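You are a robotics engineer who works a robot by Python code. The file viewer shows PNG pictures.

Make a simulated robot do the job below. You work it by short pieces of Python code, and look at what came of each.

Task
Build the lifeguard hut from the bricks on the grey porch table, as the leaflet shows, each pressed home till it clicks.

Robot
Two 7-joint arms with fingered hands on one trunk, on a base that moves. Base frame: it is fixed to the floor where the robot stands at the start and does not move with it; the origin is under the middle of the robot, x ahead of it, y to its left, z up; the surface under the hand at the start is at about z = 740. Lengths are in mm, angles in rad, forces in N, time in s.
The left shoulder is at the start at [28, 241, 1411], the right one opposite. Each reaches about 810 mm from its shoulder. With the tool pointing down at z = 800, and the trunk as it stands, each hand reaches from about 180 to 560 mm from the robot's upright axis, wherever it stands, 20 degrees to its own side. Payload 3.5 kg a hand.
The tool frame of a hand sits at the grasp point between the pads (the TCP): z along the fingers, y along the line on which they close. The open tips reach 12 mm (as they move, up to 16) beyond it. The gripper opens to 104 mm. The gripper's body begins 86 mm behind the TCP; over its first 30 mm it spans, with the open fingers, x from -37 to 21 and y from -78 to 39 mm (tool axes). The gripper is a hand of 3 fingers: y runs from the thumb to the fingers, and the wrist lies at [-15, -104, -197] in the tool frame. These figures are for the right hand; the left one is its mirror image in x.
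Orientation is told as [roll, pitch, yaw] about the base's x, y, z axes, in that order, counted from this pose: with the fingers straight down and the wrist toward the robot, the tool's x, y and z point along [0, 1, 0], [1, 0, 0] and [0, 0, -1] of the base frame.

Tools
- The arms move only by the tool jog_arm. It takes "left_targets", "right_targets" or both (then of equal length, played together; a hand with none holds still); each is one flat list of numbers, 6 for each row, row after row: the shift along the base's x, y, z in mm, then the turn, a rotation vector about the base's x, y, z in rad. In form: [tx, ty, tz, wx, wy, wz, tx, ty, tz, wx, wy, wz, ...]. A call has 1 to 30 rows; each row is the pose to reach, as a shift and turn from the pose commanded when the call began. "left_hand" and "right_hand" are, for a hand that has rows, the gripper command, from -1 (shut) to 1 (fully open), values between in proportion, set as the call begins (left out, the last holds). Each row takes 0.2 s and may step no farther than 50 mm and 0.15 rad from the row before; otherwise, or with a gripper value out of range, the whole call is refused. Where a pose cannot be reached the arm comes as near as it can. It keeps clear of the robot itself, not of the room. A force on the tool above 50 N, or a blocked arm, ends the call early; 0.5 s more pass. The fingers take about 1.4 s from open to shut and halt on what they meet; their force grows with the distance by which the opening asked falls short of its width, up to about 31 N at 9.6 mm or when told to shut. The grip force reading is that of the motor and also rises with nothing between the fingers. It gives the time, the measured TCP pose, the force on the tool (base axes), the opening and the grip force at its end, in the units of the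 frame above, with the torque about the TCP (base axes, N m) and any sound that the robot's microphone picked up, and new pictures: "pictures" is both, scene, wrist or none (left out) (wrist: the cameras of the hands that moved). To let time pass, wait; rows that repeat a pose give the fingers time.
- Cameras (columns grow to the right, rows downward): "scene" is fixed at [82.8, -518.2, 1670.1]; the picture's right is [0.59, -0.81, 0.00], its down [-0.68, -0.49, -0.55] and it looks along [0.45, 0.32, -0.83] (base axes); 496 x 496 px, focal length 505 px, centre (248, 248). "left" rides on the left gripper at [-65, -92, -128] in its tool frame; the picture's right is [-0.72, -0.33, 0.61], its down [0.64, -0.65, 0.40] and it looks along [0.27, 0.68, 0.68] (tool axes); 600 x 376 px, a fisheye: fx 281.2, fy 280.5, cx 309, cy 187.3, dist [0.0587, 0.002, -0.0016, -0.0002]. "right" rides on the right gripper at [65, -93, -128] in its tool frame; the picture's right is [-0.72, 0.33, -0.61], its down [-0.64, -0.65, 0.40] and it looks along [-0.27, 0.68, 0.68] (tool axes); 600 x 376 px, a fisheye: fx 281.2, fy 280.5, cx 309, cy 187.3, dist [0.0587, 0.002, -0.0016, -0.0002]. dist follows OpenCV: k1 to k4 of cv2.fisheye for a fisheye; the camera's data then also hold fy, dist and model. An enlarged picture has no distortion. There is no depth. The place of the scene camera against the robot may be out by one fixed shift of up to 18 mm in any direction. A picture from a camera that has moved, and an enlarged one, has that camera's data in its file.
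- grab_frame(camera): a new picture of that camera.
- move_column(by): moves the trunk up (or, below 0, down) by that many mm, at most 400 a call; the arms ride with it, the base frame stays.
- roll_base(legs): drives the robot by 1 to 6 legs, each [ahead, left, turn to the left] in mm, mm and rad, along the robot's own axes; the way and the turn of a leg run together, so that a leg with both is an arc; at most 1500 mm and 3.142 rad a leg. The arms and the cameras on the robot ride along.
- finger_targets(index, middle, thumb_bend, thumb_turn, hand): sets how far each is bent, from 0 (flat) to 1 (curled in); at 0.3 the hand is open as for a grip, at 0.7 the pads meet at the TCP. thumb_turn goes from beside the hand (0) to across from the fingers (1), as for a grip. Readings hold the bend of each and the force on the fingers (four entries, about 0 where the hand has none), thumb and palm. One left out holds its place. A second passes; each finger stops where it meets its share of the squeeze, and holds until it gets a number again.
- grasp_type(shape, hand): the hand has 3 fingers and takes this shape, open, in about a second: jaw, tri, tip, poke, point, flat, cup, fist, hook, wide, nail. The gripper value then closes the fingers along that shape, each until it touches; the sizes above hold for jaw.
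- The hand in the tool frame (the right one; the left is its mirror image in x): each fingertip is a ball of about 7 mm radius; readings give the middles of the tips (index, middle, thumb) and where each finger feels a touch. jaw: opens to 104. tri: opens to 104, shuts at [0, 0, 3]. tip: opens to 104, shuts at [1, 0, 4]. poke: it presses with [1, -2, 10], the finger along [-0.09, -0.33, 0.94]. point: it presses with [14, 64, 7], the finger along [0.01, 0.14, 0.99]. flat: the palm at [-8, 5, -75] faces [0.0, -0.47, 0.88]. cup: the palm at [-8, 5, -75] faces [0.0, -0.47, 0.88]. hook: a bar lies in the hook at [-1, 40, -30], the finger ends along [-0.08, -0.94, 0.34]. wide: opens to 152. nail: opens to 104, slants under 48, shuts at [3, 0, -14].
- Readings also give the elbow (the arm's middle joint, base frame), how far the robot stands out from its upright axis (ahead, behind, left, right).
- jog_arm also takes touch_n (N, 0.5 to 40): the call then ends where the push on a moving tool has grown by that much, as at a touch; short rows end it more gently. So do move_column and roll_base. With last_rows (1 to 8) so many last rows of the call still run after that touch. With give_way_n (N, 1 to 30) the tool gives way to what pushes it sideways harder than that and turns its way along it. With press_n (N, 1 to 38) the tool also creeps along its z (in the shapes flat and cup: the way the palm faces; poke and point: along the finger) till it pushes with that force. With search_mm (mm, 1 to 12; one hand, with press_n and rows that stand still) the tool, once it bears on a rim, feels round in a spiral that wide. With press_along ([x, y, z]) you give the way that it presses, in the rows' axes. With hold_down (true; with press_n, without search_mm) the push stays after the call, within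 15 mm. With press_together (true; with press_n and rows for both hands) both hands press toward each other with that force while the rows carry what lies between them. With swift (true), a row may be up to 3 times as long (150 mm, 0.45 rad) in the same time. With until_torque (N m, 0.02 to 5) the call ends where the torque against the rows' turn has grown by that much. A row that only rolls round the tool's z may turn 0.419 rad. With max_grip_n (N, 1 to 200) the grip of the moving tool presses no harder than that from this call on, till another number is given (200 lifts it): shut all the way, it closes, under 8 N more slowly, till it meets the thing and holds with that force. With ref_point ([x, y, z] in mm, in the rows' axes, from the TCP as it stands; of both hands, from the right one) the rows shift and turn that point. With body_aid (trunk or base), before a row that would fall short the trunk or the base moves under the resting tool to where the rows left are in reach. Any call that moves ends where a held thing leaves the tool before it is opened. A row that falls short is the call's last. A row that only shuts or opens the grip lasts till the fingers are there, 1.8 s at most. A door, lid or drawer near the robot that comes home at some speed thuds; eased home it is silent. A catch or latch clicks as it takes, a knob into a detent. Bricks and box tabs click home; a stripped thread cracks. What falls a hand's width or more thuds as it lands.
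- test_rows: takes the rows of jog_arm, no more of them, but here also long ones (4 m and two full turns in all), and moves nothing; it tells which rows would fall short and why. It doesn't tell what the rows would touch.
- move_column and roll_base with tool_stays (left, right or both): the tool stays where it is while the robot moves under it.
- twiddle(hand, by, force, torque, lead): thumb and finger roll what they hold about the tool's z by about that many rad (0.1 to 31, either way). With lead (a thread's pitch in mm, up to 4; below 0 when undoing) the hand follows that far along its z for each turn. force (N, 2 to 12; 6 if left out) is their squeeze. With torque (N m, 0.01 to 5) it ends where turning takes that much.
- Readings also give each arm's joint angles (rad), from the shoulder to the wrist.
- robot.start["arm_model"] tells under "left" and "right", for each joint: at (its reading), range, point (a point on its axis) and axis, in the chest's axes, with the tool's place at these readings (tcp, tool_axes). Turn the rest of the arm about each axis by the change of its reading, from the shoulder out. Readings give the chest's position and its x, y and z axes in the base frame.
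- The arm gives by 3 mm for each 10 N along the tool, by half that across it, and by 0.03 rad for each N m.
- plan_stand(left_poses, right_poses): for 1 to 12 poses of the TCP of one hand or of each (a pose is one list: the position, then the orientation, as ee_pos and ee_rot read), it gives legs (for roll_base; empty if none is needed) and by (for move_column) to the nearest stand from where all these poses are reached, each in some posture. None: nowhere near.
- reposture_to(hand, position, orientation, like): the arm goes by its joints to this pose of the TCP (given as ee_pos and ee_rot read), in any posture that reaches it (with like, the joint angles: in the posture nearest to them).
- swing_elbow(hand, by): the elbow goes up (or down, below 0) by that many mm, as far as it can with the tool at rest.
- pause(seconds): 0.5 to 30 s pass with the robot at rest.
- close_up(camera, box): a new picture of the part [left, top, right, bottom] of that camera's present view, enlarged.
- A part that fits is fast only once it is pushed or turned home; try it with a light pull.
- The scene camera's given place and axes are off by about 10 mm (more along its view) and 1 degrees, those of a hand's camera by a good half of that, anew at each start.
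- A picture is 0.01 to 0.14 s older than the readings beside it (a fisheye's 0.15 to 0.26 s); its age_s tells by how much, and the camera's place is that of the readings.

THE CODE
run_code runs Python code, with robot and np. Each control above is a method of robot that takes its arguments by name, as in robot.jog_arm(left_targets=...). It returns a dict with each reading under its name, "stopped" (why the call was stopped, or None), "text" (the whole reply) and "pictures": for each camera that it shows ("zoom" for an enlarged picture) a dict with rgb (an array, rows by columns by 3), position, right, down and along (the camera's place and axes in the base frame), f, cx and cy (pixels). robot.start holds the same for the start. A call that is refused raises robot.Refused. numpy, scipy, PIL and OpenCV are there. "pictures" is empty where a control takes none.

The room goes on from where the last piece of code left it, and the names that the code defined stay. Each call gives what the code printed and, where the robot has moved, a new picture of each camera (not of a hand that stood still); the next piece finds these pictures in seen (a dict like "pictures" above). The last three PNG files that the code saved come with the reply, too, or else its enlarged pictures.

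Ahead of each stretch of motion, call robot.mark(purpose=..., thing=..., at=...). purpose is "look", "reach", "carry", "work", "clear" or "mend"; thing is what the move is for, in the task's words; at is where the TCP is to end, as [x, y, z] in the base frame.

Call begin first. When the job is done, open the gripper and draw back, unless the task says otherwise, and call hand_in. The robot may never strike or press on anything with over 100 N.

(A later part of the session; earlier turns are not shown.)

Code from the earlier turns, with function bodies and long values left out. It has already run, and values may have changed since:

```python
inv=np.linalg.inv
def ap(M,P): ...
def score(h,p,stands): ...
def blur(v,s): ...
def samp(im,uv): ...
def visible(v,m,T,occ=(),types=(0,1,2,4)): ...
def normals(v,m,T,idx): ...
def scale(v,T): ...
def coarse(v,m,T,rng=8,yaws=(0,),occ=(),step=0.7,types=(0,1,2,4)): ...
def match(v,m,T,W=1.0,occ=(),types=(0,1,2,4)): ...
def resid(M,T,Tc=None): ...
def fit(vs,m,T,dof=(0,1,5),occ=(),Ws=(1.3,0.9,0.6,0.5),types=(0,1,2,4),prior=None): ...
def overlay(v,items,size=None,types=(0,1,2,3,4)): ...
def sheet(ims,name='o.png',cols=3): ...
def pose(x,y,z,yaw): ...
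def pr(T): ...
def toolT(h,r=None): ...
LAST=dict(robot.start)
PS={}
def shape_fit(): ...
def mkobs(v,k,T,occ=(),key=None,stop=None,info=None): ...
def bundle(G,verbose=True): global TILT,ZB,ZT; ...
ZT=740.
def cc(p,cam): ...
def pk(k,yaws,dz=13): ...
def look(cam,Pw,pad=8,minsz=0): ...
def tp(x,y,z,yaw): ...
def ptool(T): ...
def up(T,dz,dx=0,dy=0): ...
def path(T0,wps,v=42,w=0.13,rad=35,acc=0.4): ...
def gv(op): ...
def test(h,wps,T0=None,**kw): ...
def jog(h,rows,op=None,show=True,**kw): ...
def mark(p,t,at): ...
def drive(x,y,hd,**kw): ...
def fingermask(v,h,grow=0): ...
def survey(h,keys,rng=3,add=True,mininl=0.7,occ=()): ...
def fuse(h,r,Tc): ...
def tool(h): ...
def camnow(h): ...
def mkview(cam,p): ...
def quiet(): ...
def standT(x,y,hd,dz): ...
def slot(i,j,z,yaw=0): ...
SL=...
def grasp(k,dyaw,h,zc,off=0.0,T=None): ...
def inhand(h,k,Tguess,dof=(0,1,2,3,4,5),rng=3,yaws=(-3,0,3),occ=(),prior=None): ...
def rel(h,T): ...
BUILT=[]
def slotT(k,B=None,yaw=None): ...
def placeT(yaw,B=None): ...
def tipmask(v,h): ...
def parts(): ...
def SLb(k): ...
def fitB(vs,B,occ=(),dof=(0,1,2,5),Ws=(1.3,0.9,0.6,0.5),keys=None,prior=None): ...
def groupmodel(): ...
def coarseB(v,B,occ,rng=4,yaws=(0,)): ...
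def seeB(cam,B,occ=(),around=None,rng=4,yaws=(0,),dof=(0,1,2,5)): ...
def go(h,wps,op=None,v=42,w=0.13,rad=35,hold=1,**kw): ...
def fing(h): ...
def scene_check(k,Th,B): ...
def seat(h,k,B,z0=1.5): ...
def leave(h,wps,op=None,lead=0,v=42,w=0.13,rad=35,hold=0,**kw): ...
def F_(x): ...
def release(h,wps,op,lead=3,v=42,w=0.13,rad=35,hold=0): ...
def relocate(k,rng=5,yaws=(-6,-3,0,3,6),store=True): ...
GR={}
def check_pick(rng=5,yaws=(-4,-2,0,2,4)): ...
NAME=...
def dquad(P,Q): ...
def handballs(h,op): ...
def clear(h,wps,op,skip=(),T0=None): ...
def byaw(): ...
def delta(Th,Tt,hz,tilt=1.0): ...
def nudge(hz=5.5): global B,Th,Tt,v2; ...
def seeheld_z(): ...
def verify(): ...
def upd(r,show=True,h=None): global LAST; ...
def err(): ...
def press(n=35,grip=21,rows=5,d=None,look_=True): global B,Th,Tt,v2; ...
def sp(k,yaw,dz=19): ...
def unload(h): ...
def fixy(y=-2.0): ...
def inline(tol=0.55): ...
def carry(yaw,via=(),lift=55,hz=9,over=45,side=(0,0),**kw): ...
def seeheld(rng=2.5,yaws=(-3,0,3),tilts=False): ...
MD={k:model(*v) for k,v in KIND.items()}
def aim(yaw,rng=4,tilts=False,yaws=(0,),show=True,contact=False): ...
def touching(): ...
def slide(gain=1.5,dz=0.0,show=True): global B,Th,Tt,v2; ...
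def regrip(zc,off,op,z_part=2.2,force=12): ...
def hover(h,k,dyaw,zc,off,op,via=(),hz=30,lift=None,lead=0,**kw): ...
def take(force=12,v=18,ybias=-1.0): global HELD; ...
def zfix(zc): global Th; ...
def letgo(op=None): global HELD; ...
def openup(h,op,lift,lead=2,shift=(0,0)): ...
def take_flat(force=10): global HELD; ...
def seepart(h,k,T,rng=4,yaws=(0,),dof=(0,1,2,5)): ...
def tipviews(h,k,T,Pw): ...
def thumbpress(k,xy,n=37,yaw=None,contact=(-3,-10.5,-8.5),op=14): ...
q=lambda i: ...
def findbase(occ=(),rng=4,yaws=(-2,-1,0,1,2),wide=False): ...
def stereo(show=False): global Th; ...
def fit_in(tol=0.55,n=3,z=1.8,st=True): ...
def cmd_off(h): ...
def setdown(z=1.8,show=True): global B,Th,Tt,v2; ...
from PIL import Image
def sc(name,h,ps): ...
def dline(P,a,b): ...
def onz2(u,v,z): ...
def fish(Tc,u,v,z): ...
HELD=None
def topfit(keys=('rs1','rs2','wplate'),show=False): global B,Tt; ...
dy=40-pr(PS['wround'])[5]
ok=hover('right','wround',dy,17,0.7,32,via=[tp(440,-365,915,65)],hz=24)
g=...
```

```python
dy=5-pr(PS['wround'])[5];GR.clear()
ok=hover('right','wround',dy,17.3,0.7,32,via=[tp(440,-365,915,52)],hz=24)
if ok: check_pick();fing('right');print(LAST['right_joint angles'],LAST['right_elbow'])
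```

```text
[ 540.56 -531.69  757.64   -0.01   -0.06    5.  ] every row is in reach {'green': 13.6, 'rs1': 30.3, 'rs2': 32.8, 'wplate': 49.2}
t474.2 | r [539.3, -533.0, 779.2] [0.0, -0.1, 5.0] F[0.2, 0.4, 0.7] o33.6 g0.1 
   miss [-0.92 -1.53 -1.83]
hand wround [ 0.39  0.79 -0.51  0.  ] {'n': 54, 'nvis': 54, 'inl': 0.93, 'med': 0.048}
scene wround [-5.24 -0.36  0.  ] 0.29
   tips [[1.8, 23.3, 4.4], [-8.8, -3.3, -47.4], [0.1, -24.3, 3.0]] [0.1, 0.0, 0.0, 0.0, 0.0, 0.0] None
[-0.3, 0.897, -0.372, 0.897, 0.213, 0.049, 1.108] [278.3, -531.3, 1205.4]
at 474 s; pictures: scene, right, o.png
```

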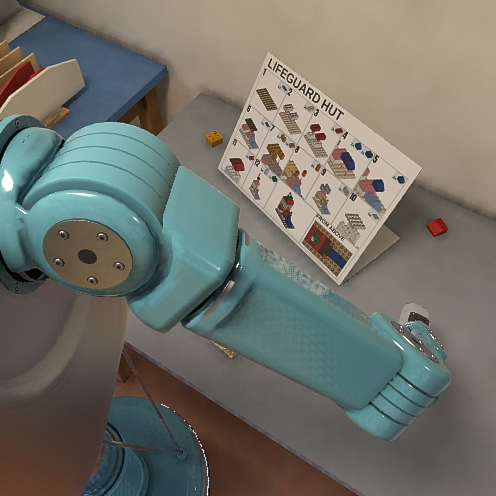

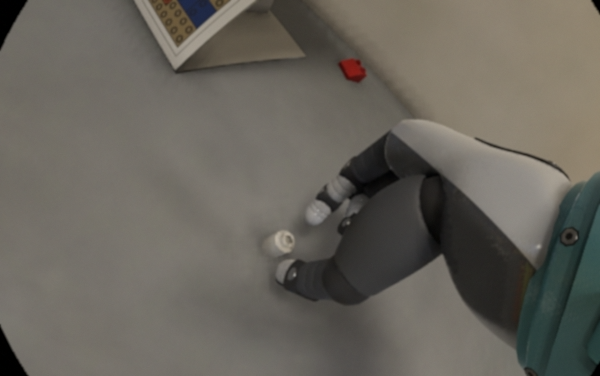

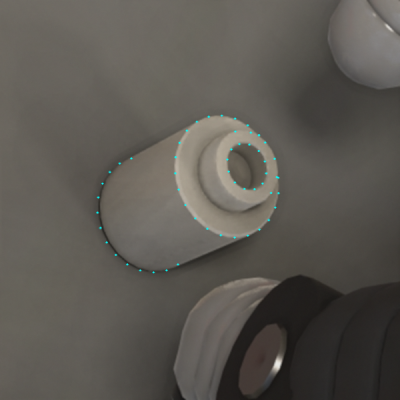

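```python
vv,Th=take(7,ybias=-2.8)
sheet([overlay(vv,[(MD['wround'],Th)],600)])
```

```text
t475.3 | r [545.2, -529.1, 760.4] [-0.1, -0.1, 5.1] F[0.1, -0.3, -0.1] o33.6 g0.0 
   z by picture 740.32
   last correction [-0.71 -1.08 -2.75] 0.93
t476.8 | r [543.1, -530.9, 757.9] [-0.1, -0.1, 5.0] F[0.2, 0.4, -0.3] o13.3 g7.2 
   tips [[1.2, 11.8, 4.9], [-8.8, -5.1, -48.1], [0.0, -13.3, 3.8]] [3.7, 0.0, 0.0, 0.0, 3.6, 0.0] [[0.8, 6.7, 4.2], None, [1.1, -8.1, 3.1]]
in hand [ -2.15   0.56 -16.76  -0.64  -0.65 -46.34] {'n': 30, 'nvis': 30, 'inl': 0.97, 'med': 0.04} z over table 17.1
at 477 s; pictures: scene, right, o.png
```

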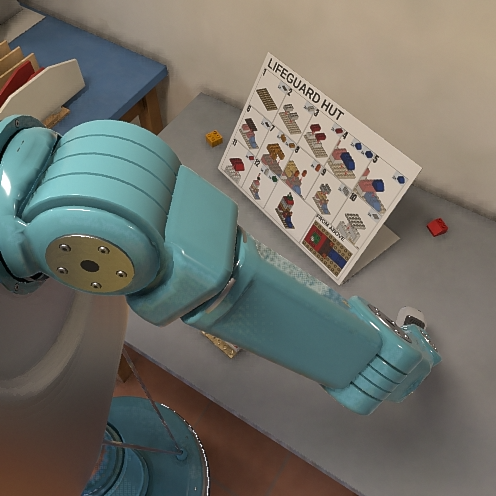

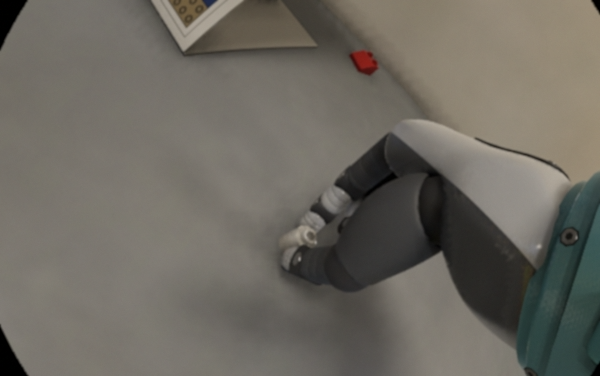

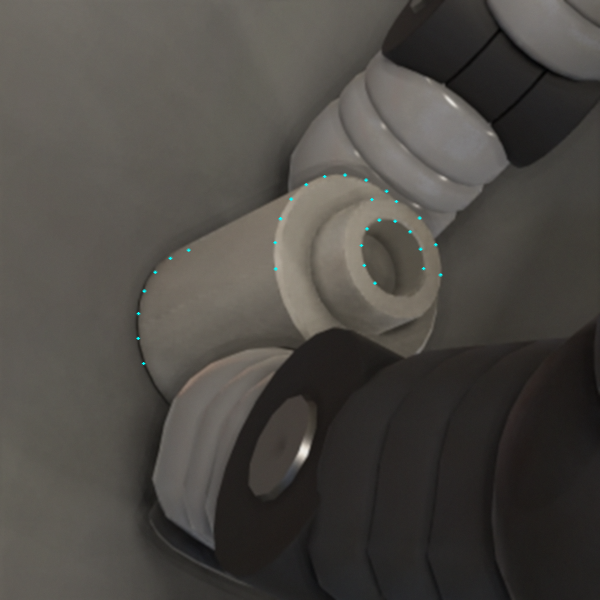

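```python
HELD['yaw']=byaw()+46;t0=placeT(HELD['yaw']);c=tool('right')
wps=[up(c,50,-5,5),tp(450,-370,930,25),up(t0,28),up(t0,10)]
tx=test('right',wps+[t0]).split('\n')[0];cl=clear('right',wps,14);print(ptool(t0),tx,cl)
if tx.startswith('every') and min(cl.values())>3:
    mark('carry',NAME['wround'],t0);go('right',wps,hold=2,rad=40,v=38,w=0.11);fing('right')
    B,Th,Tt,v2=aim(HELD['yaw'],rng=4,yaws=(-1,0,1),show=False);topfit(('green','rs1','rs2'),True);stereo();print(np.round(err(),2),LAST['right_joint angles'],LAST['right_elbow'])
```

```text
[ 395.54 -272.34  910.54    0.91   -0.02   39.25] every row is in reach {'green': 5.8, 'rs1': 25.0, 'rs2': 25.0, 'wplate': 44.2}
t479.9 | r [395.2, -273.3, 920.3] [1.0, -0.2, 39.0] F[0.3, -0.1, -0.4] o12.4 g7.0 
   at [ 394.54 -273.18  920.26    0.98   -0.21   39.04] miss [-1.01 -0.84 -0.28  0.18 -0.1  -0.21]
   tips [[1.2, 11.8, 4.9], [-8.4, -1.9, -58.8], [0.0, -13.3, 3.8]] [5.5, 0.0, 0.0, 0.0, 5.6, 0.0] [[1.3, 6.8, 3.8], None, [1.3, -7.4, 2.9]]
held 0.94 [ -2.43   1.26 -16.26  -1.04   0.01 -46.35] base 0.78 [ 390.92 -217.85  740.23   83.18] 
  off [-0.48  0.92 10.18]  deg [-0.14  0.59 -0.21]
   top [-0.59  0.86 10.18 -0.21  0.57 -0.21] 
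   top [-0.91  0.94 10.55 -0.29  0.44 -0.21] 0.86
   top [-0.9   0.99 10.55 -0.29  0.44 -0.21] 0.96
   scene sees too little of the model 0.22
[ 1.31 10.56 10.56] [-0.73, 0.993, -0.225, 2.183, -0.061, -0.639, 0.976] [240.0, -581.4, 1261.8]
at 480 s; pictures: scene, right, o.png
```

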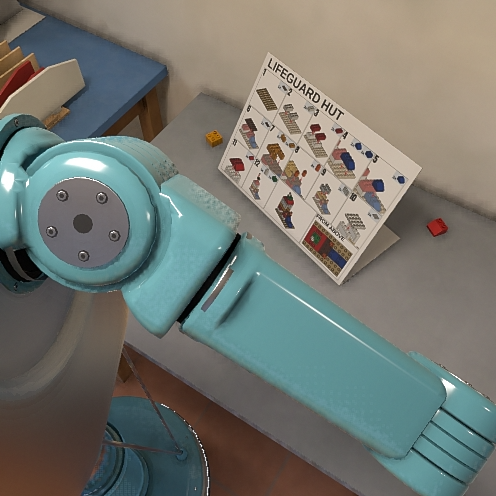

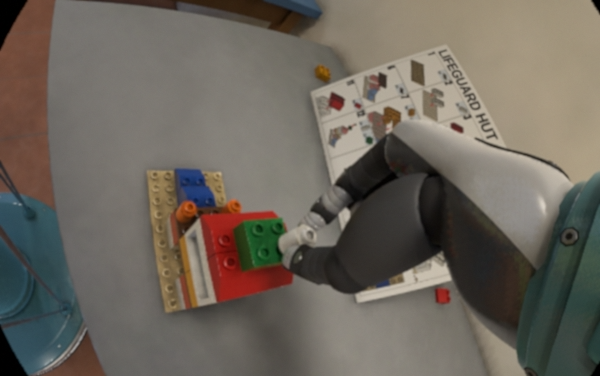

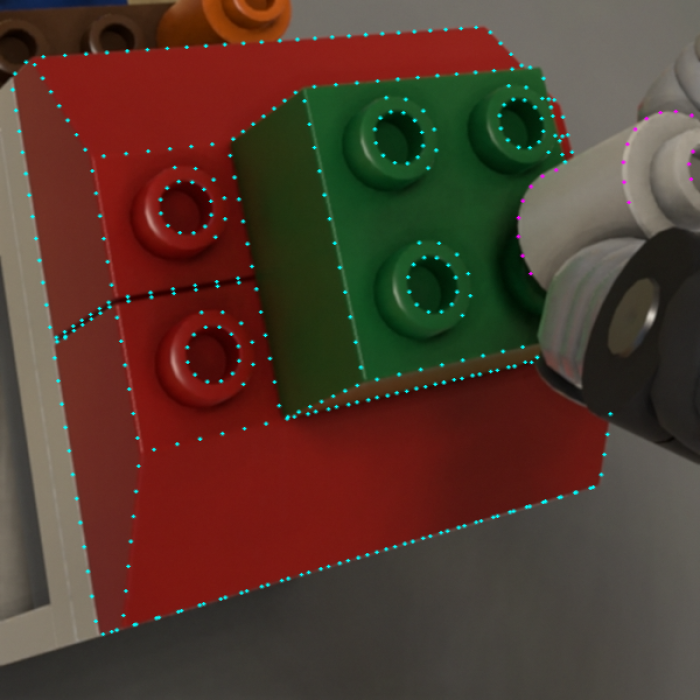

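```python
setdown(z=2.4,show=False);fing('right')
Th=tool('right')@HELD['X'];topfit(('green','rs1','rs2'),True);print(np.round(Th[:3,3]-Tt[:3,3],2),rel('right',Th))
```

```text
t481.0 | r [396.8, -272.9, 914.0] [1.1, -0.7, 39.1] F[-0.6, -0.7, 3.3] o12.0 g6.5 
held 0.97 [ -2.7    0.9  -15.63  -3.15  -1.03 -46.31] base 0.75 [ 391.21 -217.66  740.88   83.17] 
  off [0.77 0.89 3.63] raw [0.79 0.89 3.6 ] deg [-1.99 -0.55 -0.22]
  worst stud, lowest, highest [1.18 3.63 3.63]
   tips [[1.2, 11.8, 4.9], [-8.4, -1.9, -58.8], [0.0, -13.3, 3.8]] [5.7, 0.0, 0.0, 0.1, 6.1, 0.1] [[2.0, 7.0, 3.4], None, [0.8, -7.7, 3.3]]
   top [ 0.68  0.99  3.6  -1.9  -0.8  -0.21] 
   top [ 0.44  1.04  3.9  -1.95 -0.91 -0.21] 0.78
   top [ 0.45  1.08  3.9  -1.95 -0.91 -0.21] 0.97
[0.59 1.01 3.9 ] [ -2.69   0.89 -15.66  -3.15  -1.03 -46.31]
at 481 s; pictures: scene, right, o.png
```

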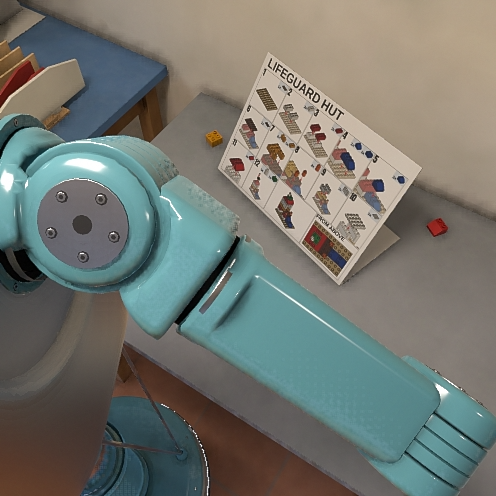

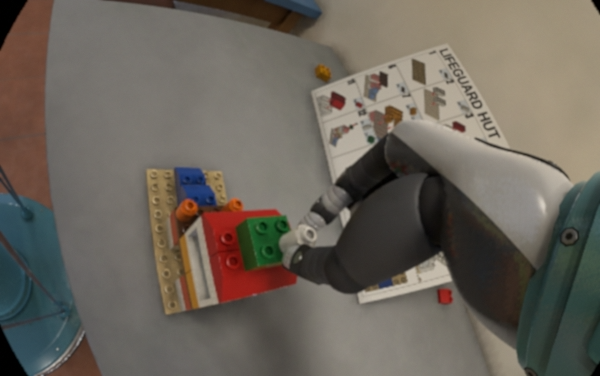

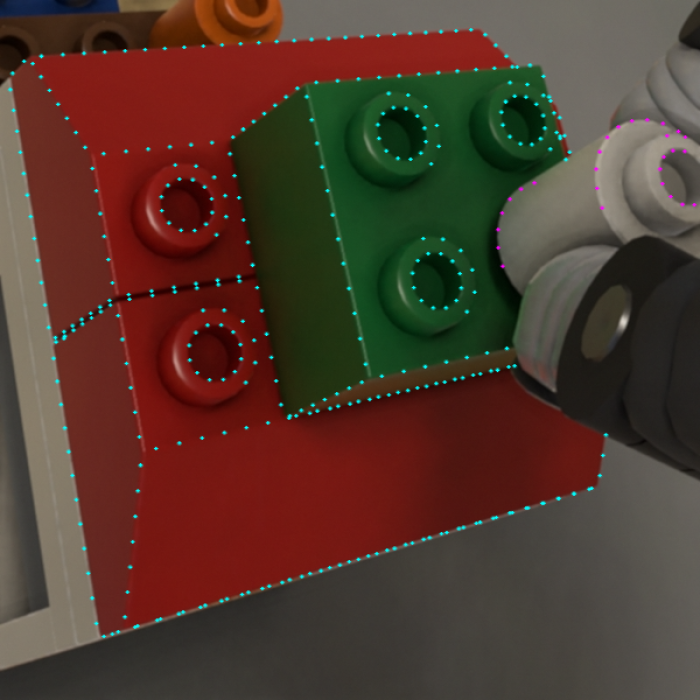

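```python
d=np.r_[-0.6*1.25,-1.0*1.25,0,0.012,0.006,0]
jog('right',[d*0.3+[0,0,1.2,0,0,0],d+[0,0,1.0,0,0,0],d,d,d]);fing('right')
B,Th,Tt,v2=aim(HELD['yaw'],rng=3,yaws=(-1,0,1),show=False);topfit(('green','rs1','rs2'),True);print(np.round(Th[:3,3]-Tt[:3,3],2),rel('right',Th))
```

```text
t482.1 | r [395.0, -274.8, 912.3] [1.4, -0.9, 38.9] F[1.2, -0.4, 2.5] o12.2 g6.9 
   tips [[1.2, 11.8, 4.9], [-8.4, -1.9, -58.8], [0.0, -13.3, 3.8]] [6.5, 0.0, 0.0, 0.0, 5.7, 0.1] [[1.2, 7.4, 4.1], None, [0.4, -7.9, 3.2]]
held 0.97 [ -2.44   1.24 -15.47  -1.14  -0.87 -46.32] base 0.70 [ 391.02 -218.14  740.85   82.83] 
  off [ 0.27 -0.39  2.74]  deg [ 0.46 -0.48 -0.28]
   top [ 0.31 -0.35  2.74  0.52 -0.42 -0.28] 
   top [ 0.2  -0.23  2.86  0.45 -0.51 -0.28] 0.75
   top [ 0.18 -0.2   2.86  0.45 -0.51 -0.28] 0.96
[ 0.16 -0.22  2.86] [ -2.44   1.24 -15.47  -1.14  -0.87 -46.32]
at 482 s; pictures: scene, o.png
```

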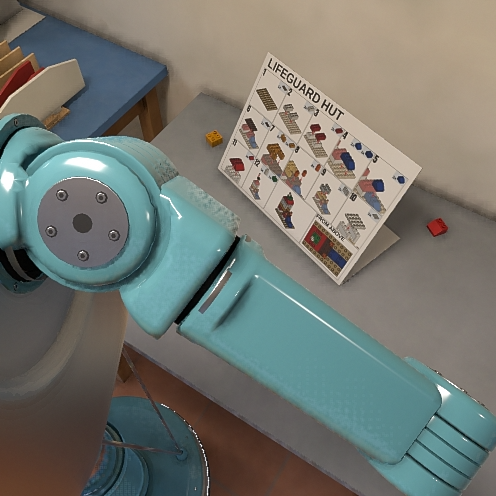

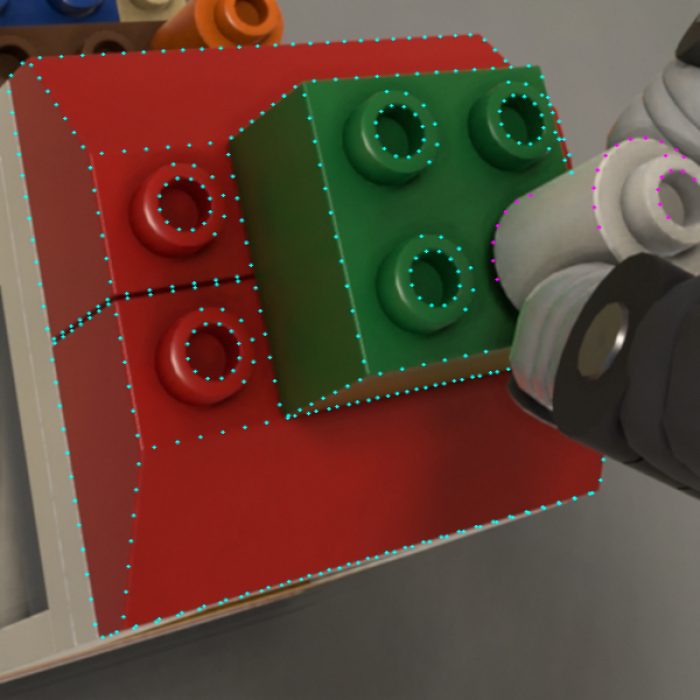

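```python
ok=press(12,10,d=[0.2,0,0,0,0,0],rows=5);print(ok);topfit(('green','rs1','rs2'),True)
```

```text
t483.5 | r [395.2, -274.5, 908.1] [1.5, -1.1, 39.1] F[0.9, -2.7, 12.4] o13.5 g10.3 [('heard', 'click')]
   tips [[1.0, 10.4, 3.3], [-8.4, -1.9, -58.8], [0.5, -13.4, 2.6]] [9.8, 0.0, 0.0, 0.0, 10.9, 0.0] [[1.1, 6.9, 4.2], None, [0.2, -8.0, 2.1]]
held 0.97 [ -2.52   0.82 -14.29  -2.13  -0.97 -46.31] base 0.69 [ 390.38 -217.87  740.54   82.94] 
  off [ 0.56 -0.33 -0.62]  deg [-0.4  -0.58 -0.12]
worst stud, lowest, highest [ 0.65 -0.62 -0.62]
True
   top [ 0.59 -0.26 -0.62 -0.32 -0.62 -0.12] 
   top [ 0.41 -0.15 -0.3  -0.42 -0.73 -0.12] 0.75
   top [ 0.39 -0.14 -0.3  -0.42 -0.73 -0.12] 0.95
at 483 s; pictures: scene, right, o.png
```

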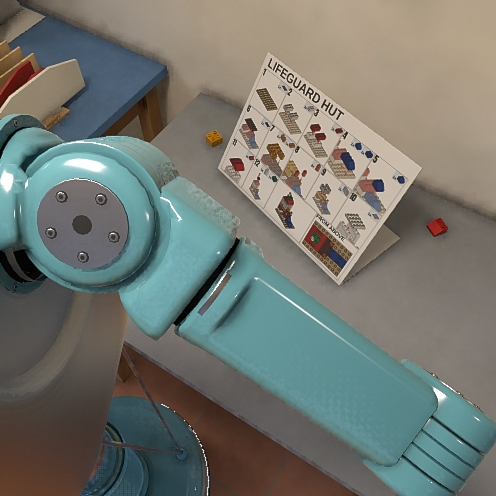

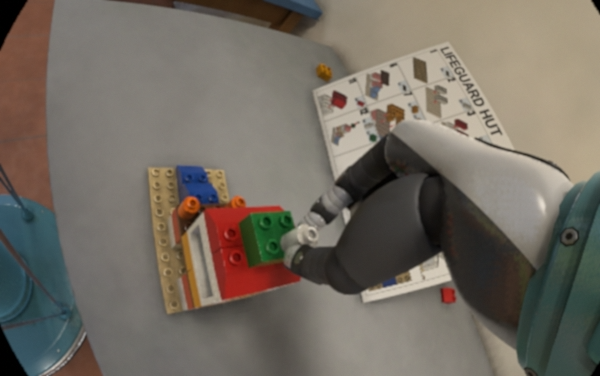

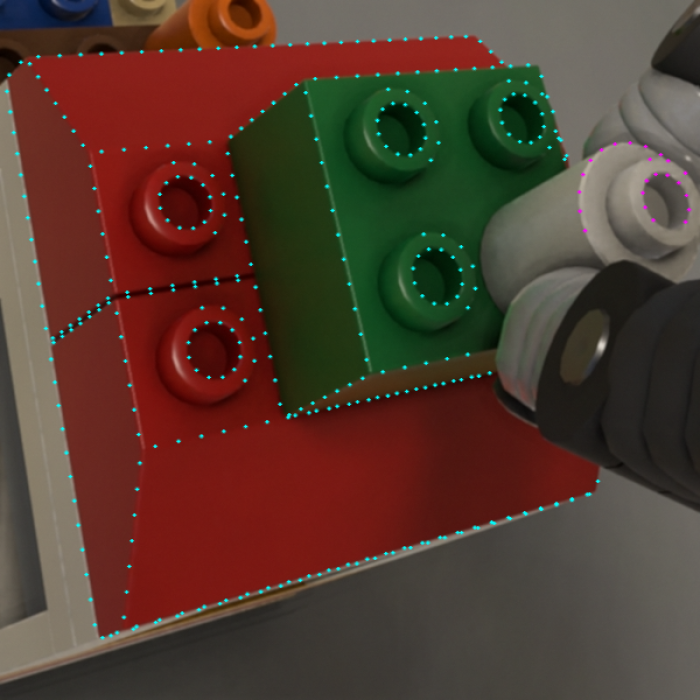

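```python
PS['base']=pose(B[0,3],B[1,3],ZT,pr(B)[5])
letgo();print(LAST['right_wrist_force'])
c=tool('right');e=tp(290,-450,915,35);wps=[up(c,36),tp(350,-365,945,38),e]
print(test('right',wps).split('\n')[0],score('right',(290,-450,915,35),[(30.9,-127.9,32.8,-10)]))
openup('right',40,36)
```

```text
t484.1 | r [392.9, -276.6, 910.4] [1.4, -0.7, 39.1] F[-0.1, 0.4, -2.5] o12.0 g11.7 
[-0.1, 0.4, -2.5]
every row is in reach [0.48]
t486.5 | r [393.3, -276.5, 946.6] [1.4, -0.7, 39.1] F[-0.3, -0.2, 0.1] o39.7 g0.1
at 487 s; pictures: scene, right
```

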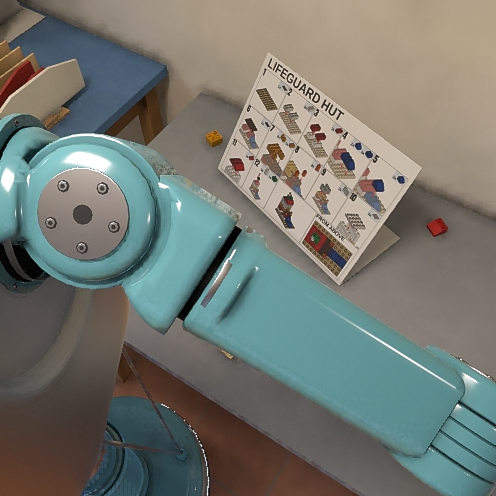

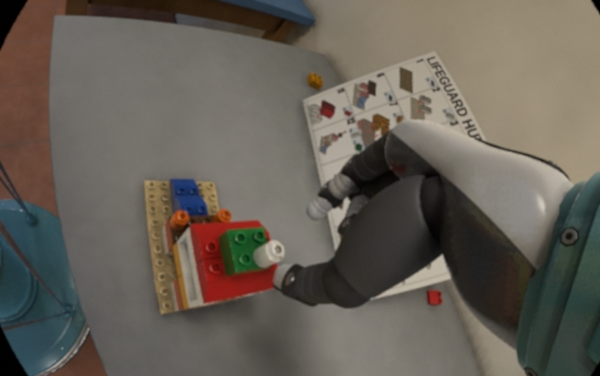

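```python
Br,inl,v=seeB('right',PS['base'],rng=5,yaws=(-2,-1,0,1,2));Br,inl=fitB([v],Br,dof=range(6));print(pr(Br),{k:round(a/max(b,1),2) for k,(a,b) in inl.items()})
PS['base']=pose(Br[0,3],Br[1,3],ZT,pr(Br)[5]);imR=overlay(v,[],700)
mark('clear','lifeguard hut',[215,-472,947]);drive(20,-120,-8)
findbase(rng=5)
vs=look('scene',np.concatenate([ap(PS['base']@SLb(k),MD[k]['box']) for k in parts()]),pad=4)
sheet([imR,overlay(vs,[],700),overlay(vs,[(MD[p],PS['base']@SLb(p)) for p in parts()],700)])
```

```text
[ 389.98 -219.07  741.95    0.11   -0.03   82.36] {'base': 0.91, 'white1': 0.75, 'white2': 0.33, 'red1': 0.69, 'red2': 0.59, 'blue22': 0.54, 'bslope1': 0.62, 'bslope2': 0.75, 'brown': 0.77, 'yel12b': 1.0, 'yel24': 0.83, 'or2': 0.74, 'or1': 0.67, 'win2': 0.44, 'win1': 0.64, 'wplate': 0.38, 'rs1': 0.96, 'rs2': 0.93, 'green': 0.93, 'wround': 0.95}
t489.0 | l [365.5, 191.6, 990.5] [0.2, -0.1, 2.1] F[0.2, 0.8, 0.2] o26.6 g0.0 | r [202.6, -469.1, 946.5] [1.4, -0.7, -1.6] F[-0.3, -0.1, 0.1] o39.7 g0.1 
[21.6, -124.0, -0.136] [345.0, 240.0, 444.0, 577.0]
scene base [ 389.25 -218.27   82.36] 0.83 {'base': 0.88, 'white1': 0.93, 'white2': 0.95, 'red1': 0.85, 'red2': 0.91, 'blue22': 0.85, 'bslope1': 0.69, 'bslope2': 0.73, 'brown': 0.87, 'yel12b': 0.92, 'yel24': 0.87, 'or2': 0.68, 'or1': 0.62, 'win2': 0.94, 'win1': 0.79, 'wplate': 0.64, 'rs1': 0.74, 'rs2': 0.8, 'green': 0.9, 'wround': 0.93}
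at 489 s; pictures: scene, right, left
```

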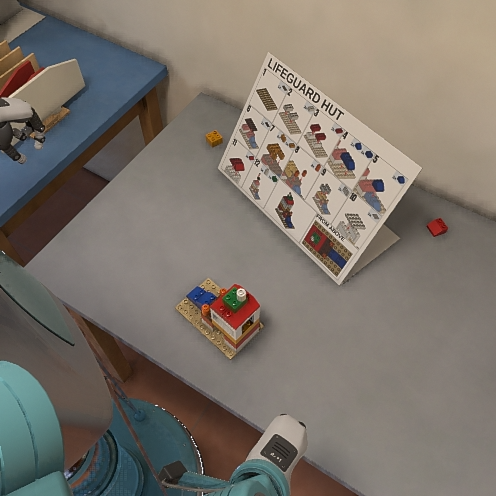

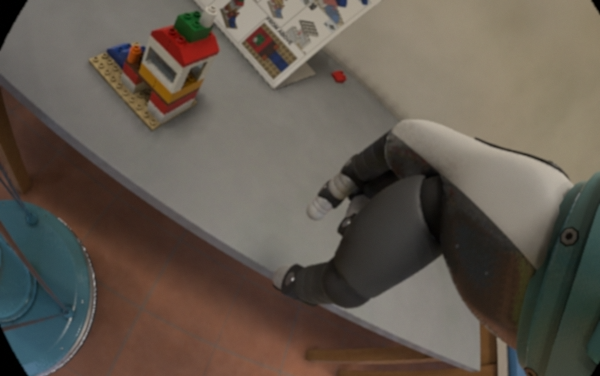

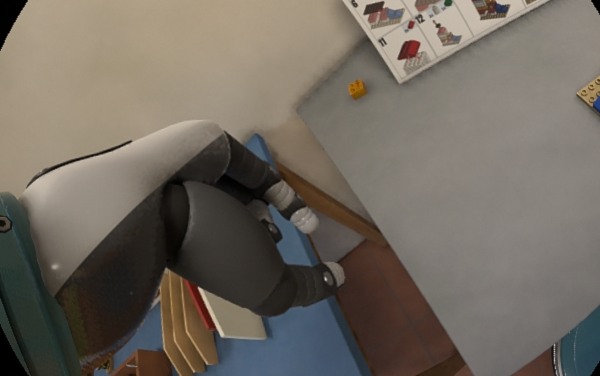

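```python
Pw=np.concatenate([ap(PS['base']@SLb(k),MD[k]['box']) for k in parts()])
vs=look('scene',Pw,pad=3);vr=look('right',Pw,pad=3)
Bs,inl=fitB([vs],PS['base'],dof=range(6));Bh,inh=fitB([vr],coarseB(vr,PS['base'],(),4,(-1,0,1))[1],dof=range(6));print(pr(Bs),q(inl),pr(Bh),q(inh))
vr2=dict(vr);vr2['Tg']=Bs@inv(Bh)@vr['Tg']
for k in BUILT:
    try:
        T2,info,_=fit([vs,vr2],MD[k],Bs@SL[k],dof=(2,),occ=[(MD[p],Bs@SLb(p)) for p in parts() if p!=k]);print(k,round(pr(inv(Bs@SL[k])@T2)[2],2),info['nvis'],info['inl'],end='; ')
    except Exception as e: print(k,'hidden',end='; ')
print()
for k in('yel22','rs22'): relocate(k,3,(-2,0,2),False)
a=look('scene',ap(Bs,[[-80,-48,45],[-80,48,45],[-16,48,45],[-16,-48,175],[-80,48,140],[-16,48,140]]),pad=2)
b=look('right',ap(Bs,[[-80,-32,60],[-80,32,60],[-16,32,60],[-16,-32,140],[-80,32,140],[-16,32,140],[-80,-32,140]]),pad=2)
lf=Image.fromarray(robot.close_up(camera='scene',box=[262,185,312,235])['pictures']['zoom']['rgb']).resize((750,750),Image.LANCZOS)
W=Image.new('RGB',(2250,750))
for i,v_ in enumerate((vs,vr)): im=Image.fromarray(v_['rgb']);im.thumbnail((750,750));W.paste(im.resize((int(im.width*750/max(im.size)),int(im.height*750/max(im.size))),Image.LANCZOS),(750*i,0))
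W.paste(lf,(1500,0));W.save('fin1.png')
W=Image.new('RGB',(1600,800))
for i,v_ in enumerate((a,b)): im=Image.fromarray(v_['rgb']);W.paste(im.resize((int(im.width*800/max(im.size)),int(im.height*800/max(im.size))),Image.LANCZOS),(800*i,0))
W.save('fin2.png')
```

```text
[ 389.28 -218.17  740.06    0.03   -0.06   82.36] 0.8379373848987108 [ 390.57 -218.09  740.85    0.05   -0.06   82.51] 0.5977417078334509
white1 0.82 60 0.85; white2 0.67 116 0.96; red1 1.0 52 0.88; red2 0.64 116 0.88; blue22 0.82 26 0.42; bslope1 0.14 180 0.67; bslope2 0.01 129 0.67; brown 0.03 147 0.79; yel12a hidden; yel12b 0.04 52 0.94; yel24 -0.12 164 0.8; or2 -0.28 34 0.88; or1 -0.15 79 0.61; win2 -0.93 72 0.86; win1 -0.57 152 0.84; wplate 0.83 112 0.96; rs1 -0.05 239 0.75; rs2 0.09 165 0.78; green -0.04 226 0.77; wround -0.07 79 0.85; 
scene yel22 [-0.01  0.03 -0.14] 0.96
scene rs22 [-0.05  0.04  0.08] 0.98
at 489 s; pictures: fin2.png
```

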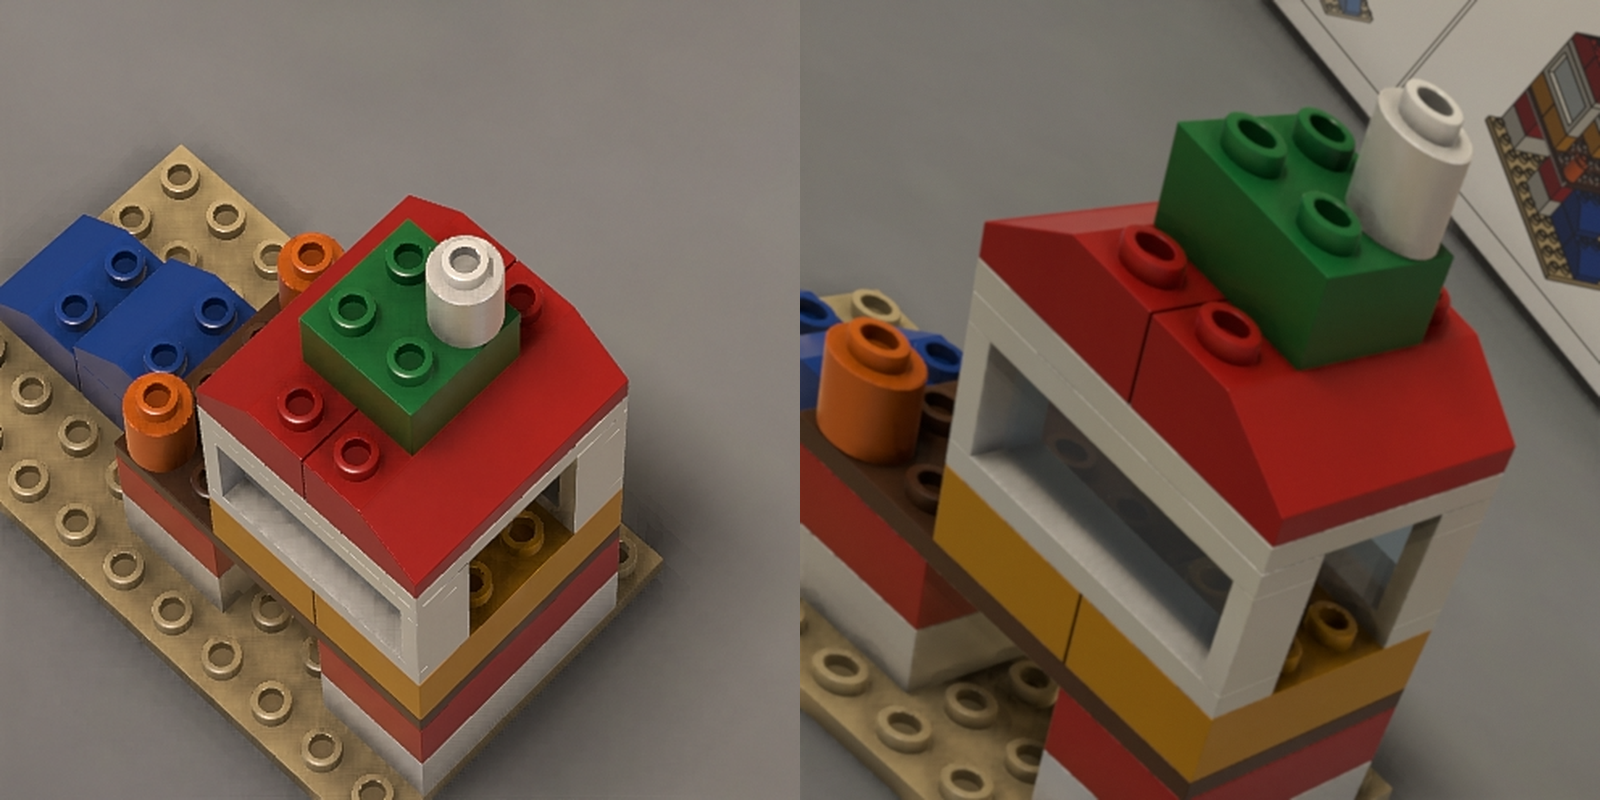

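```python
T2,info,_=fit([vs,vr2],MD['base'],Bs,dof=(2,),occ=[(MD[p],Bs@SLb(p)) for p in BUILT]);print('base',round(pr(inv(Bs)@T2)[2],2),info)
P1=ap(Bs,[[-80,-48,0],[-80,48,0],[-40,48,0],[-80,-32,70],[-80,32,70],[-40,32,70]]);P2=ap(Bs,[[-20,48,0],[80,48,0],[80,0,0],[-20,32,70],[40,16,50]])
ims=[]
for cam,P in(('right',P1),('right',P2),('scene',P1)):
    v_=look(cam,P,pad=1);im=Image.fromarray(v_['rgb']);ims.append(im.resize((int(im.width*700/max(im.size)),int(im.height*700/max(im.size))),Image.LANCZOS))
W=Image.new('RGB',(2100,700))
for i,im in enumerate(ims): W.paste(im,(700*i,0))
W.save('fin3.png')
print(LAST['left_opening'],LAST['right_opening'],np.hypot(389.3-377,-218.2+204))
```

```text
base -0.13 {'n': 841, 'nvis': 846, 'inl': 0.78, 'med': 0.113}
26.6 39.7 18.786431273661318
at 489 s; pictures: none, as the robot has not moved
```

View /tmp/fin1.png

```text
The path /tmp/fin1.png does not exist. Please provide a valid path.
```

```python
import os;print(os.getcwd())
Image.open('fin3.png').resize((1800,600),Image.LANCZOS).save('o.png')
Image.open('fin1.png').resize((1800,600),Image.LANCZOS).save('o2.png')
```

```text
/workdir/runs/start0
at 489 s; pictures: o.png, o2.png
```

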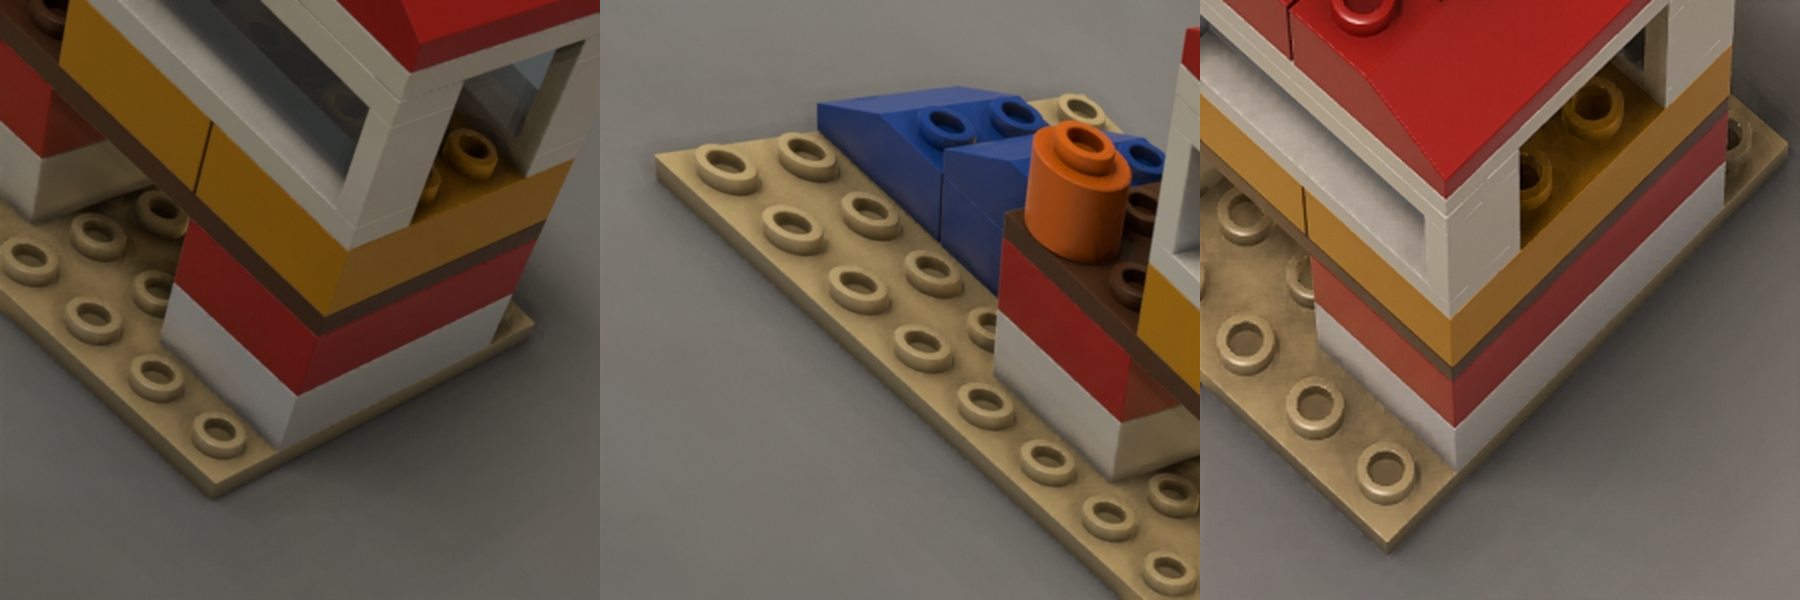

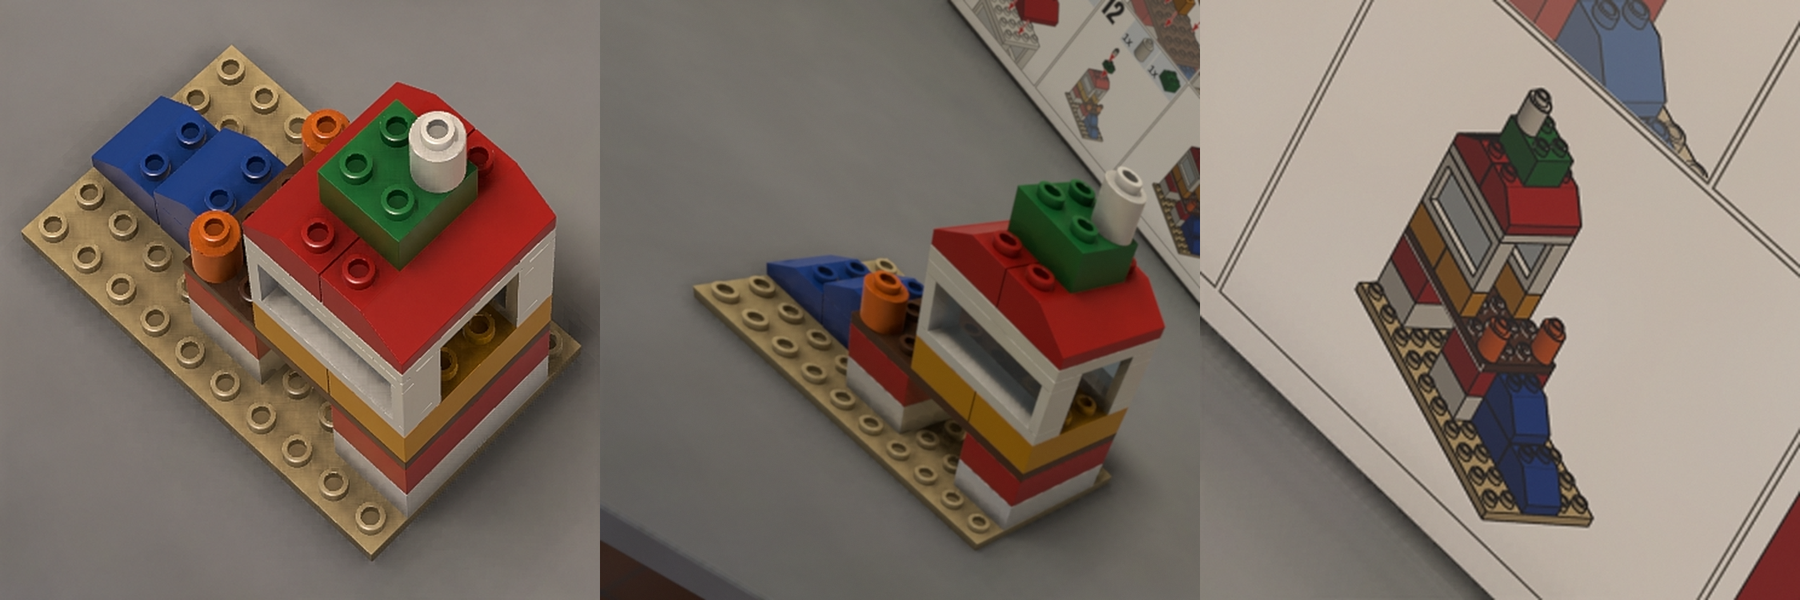

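```python
mark('clear','lifeguard hut',tool('right'))
upd(robot.jog_arm(left_targets=[0]*6,right_targets=[0]*6,left_hand=1,right_hand=1))
findbase(rng=2);quiet()
```

```text
t494.1 | l [365.6, 191.3, 990.5] [0.2, -0.1, 2.1] F[-0.6, 0.5, 0.3] o97.9 g0.1 | r [202.6, -469.3, 946.5] [1.4, -0.7, -1.6] F[-0.4, 0.4, 0.0] o101.7 g0.1 
scene base [ 389.23 -218.27   82.37] 0.84 {'base': 0.89, 'white1': 0.93, 'white2': 0.95, 'red1': 0.88, 'red2': 0.91, 'blue22': 0.85, 'bslope1': 0.69, 'bslope2': 0.81, 'brown': 0.88, 'yel12b': 0.85, 'yel24': 0.87, 'or2': 0.68, 'or1': 0.67, 'win2': 0.92, 'win1': 0.76, 'wplate': 0.71, 'rs1': 0.73, 'rs2': 0.83, 'green': 0.87, 'wround': 0.9}
at 494 s; pictures: scene, right, left, o.png
```

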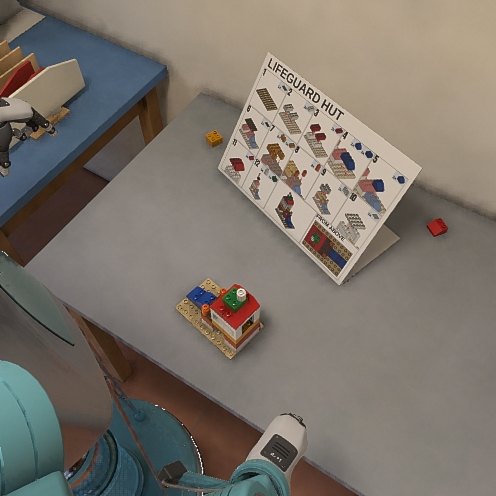

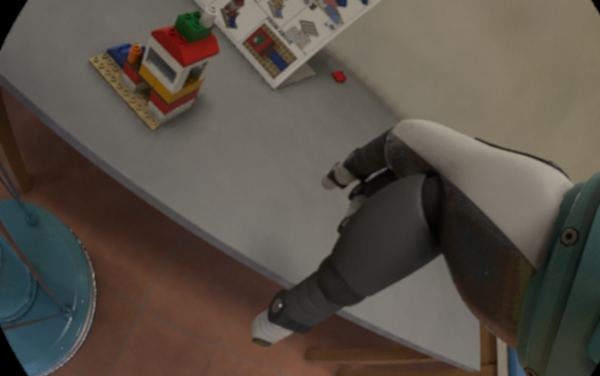

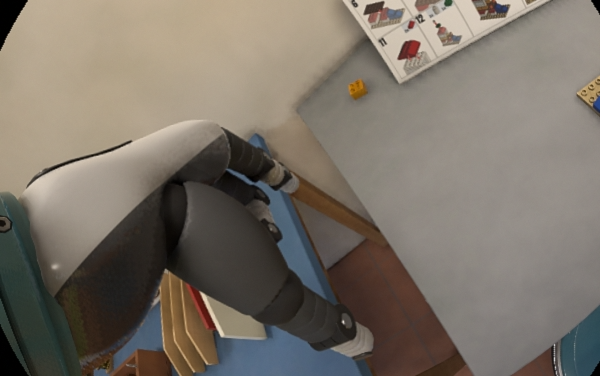

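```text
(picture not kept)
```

Request:
hand_in()

```text
Handed in.
```

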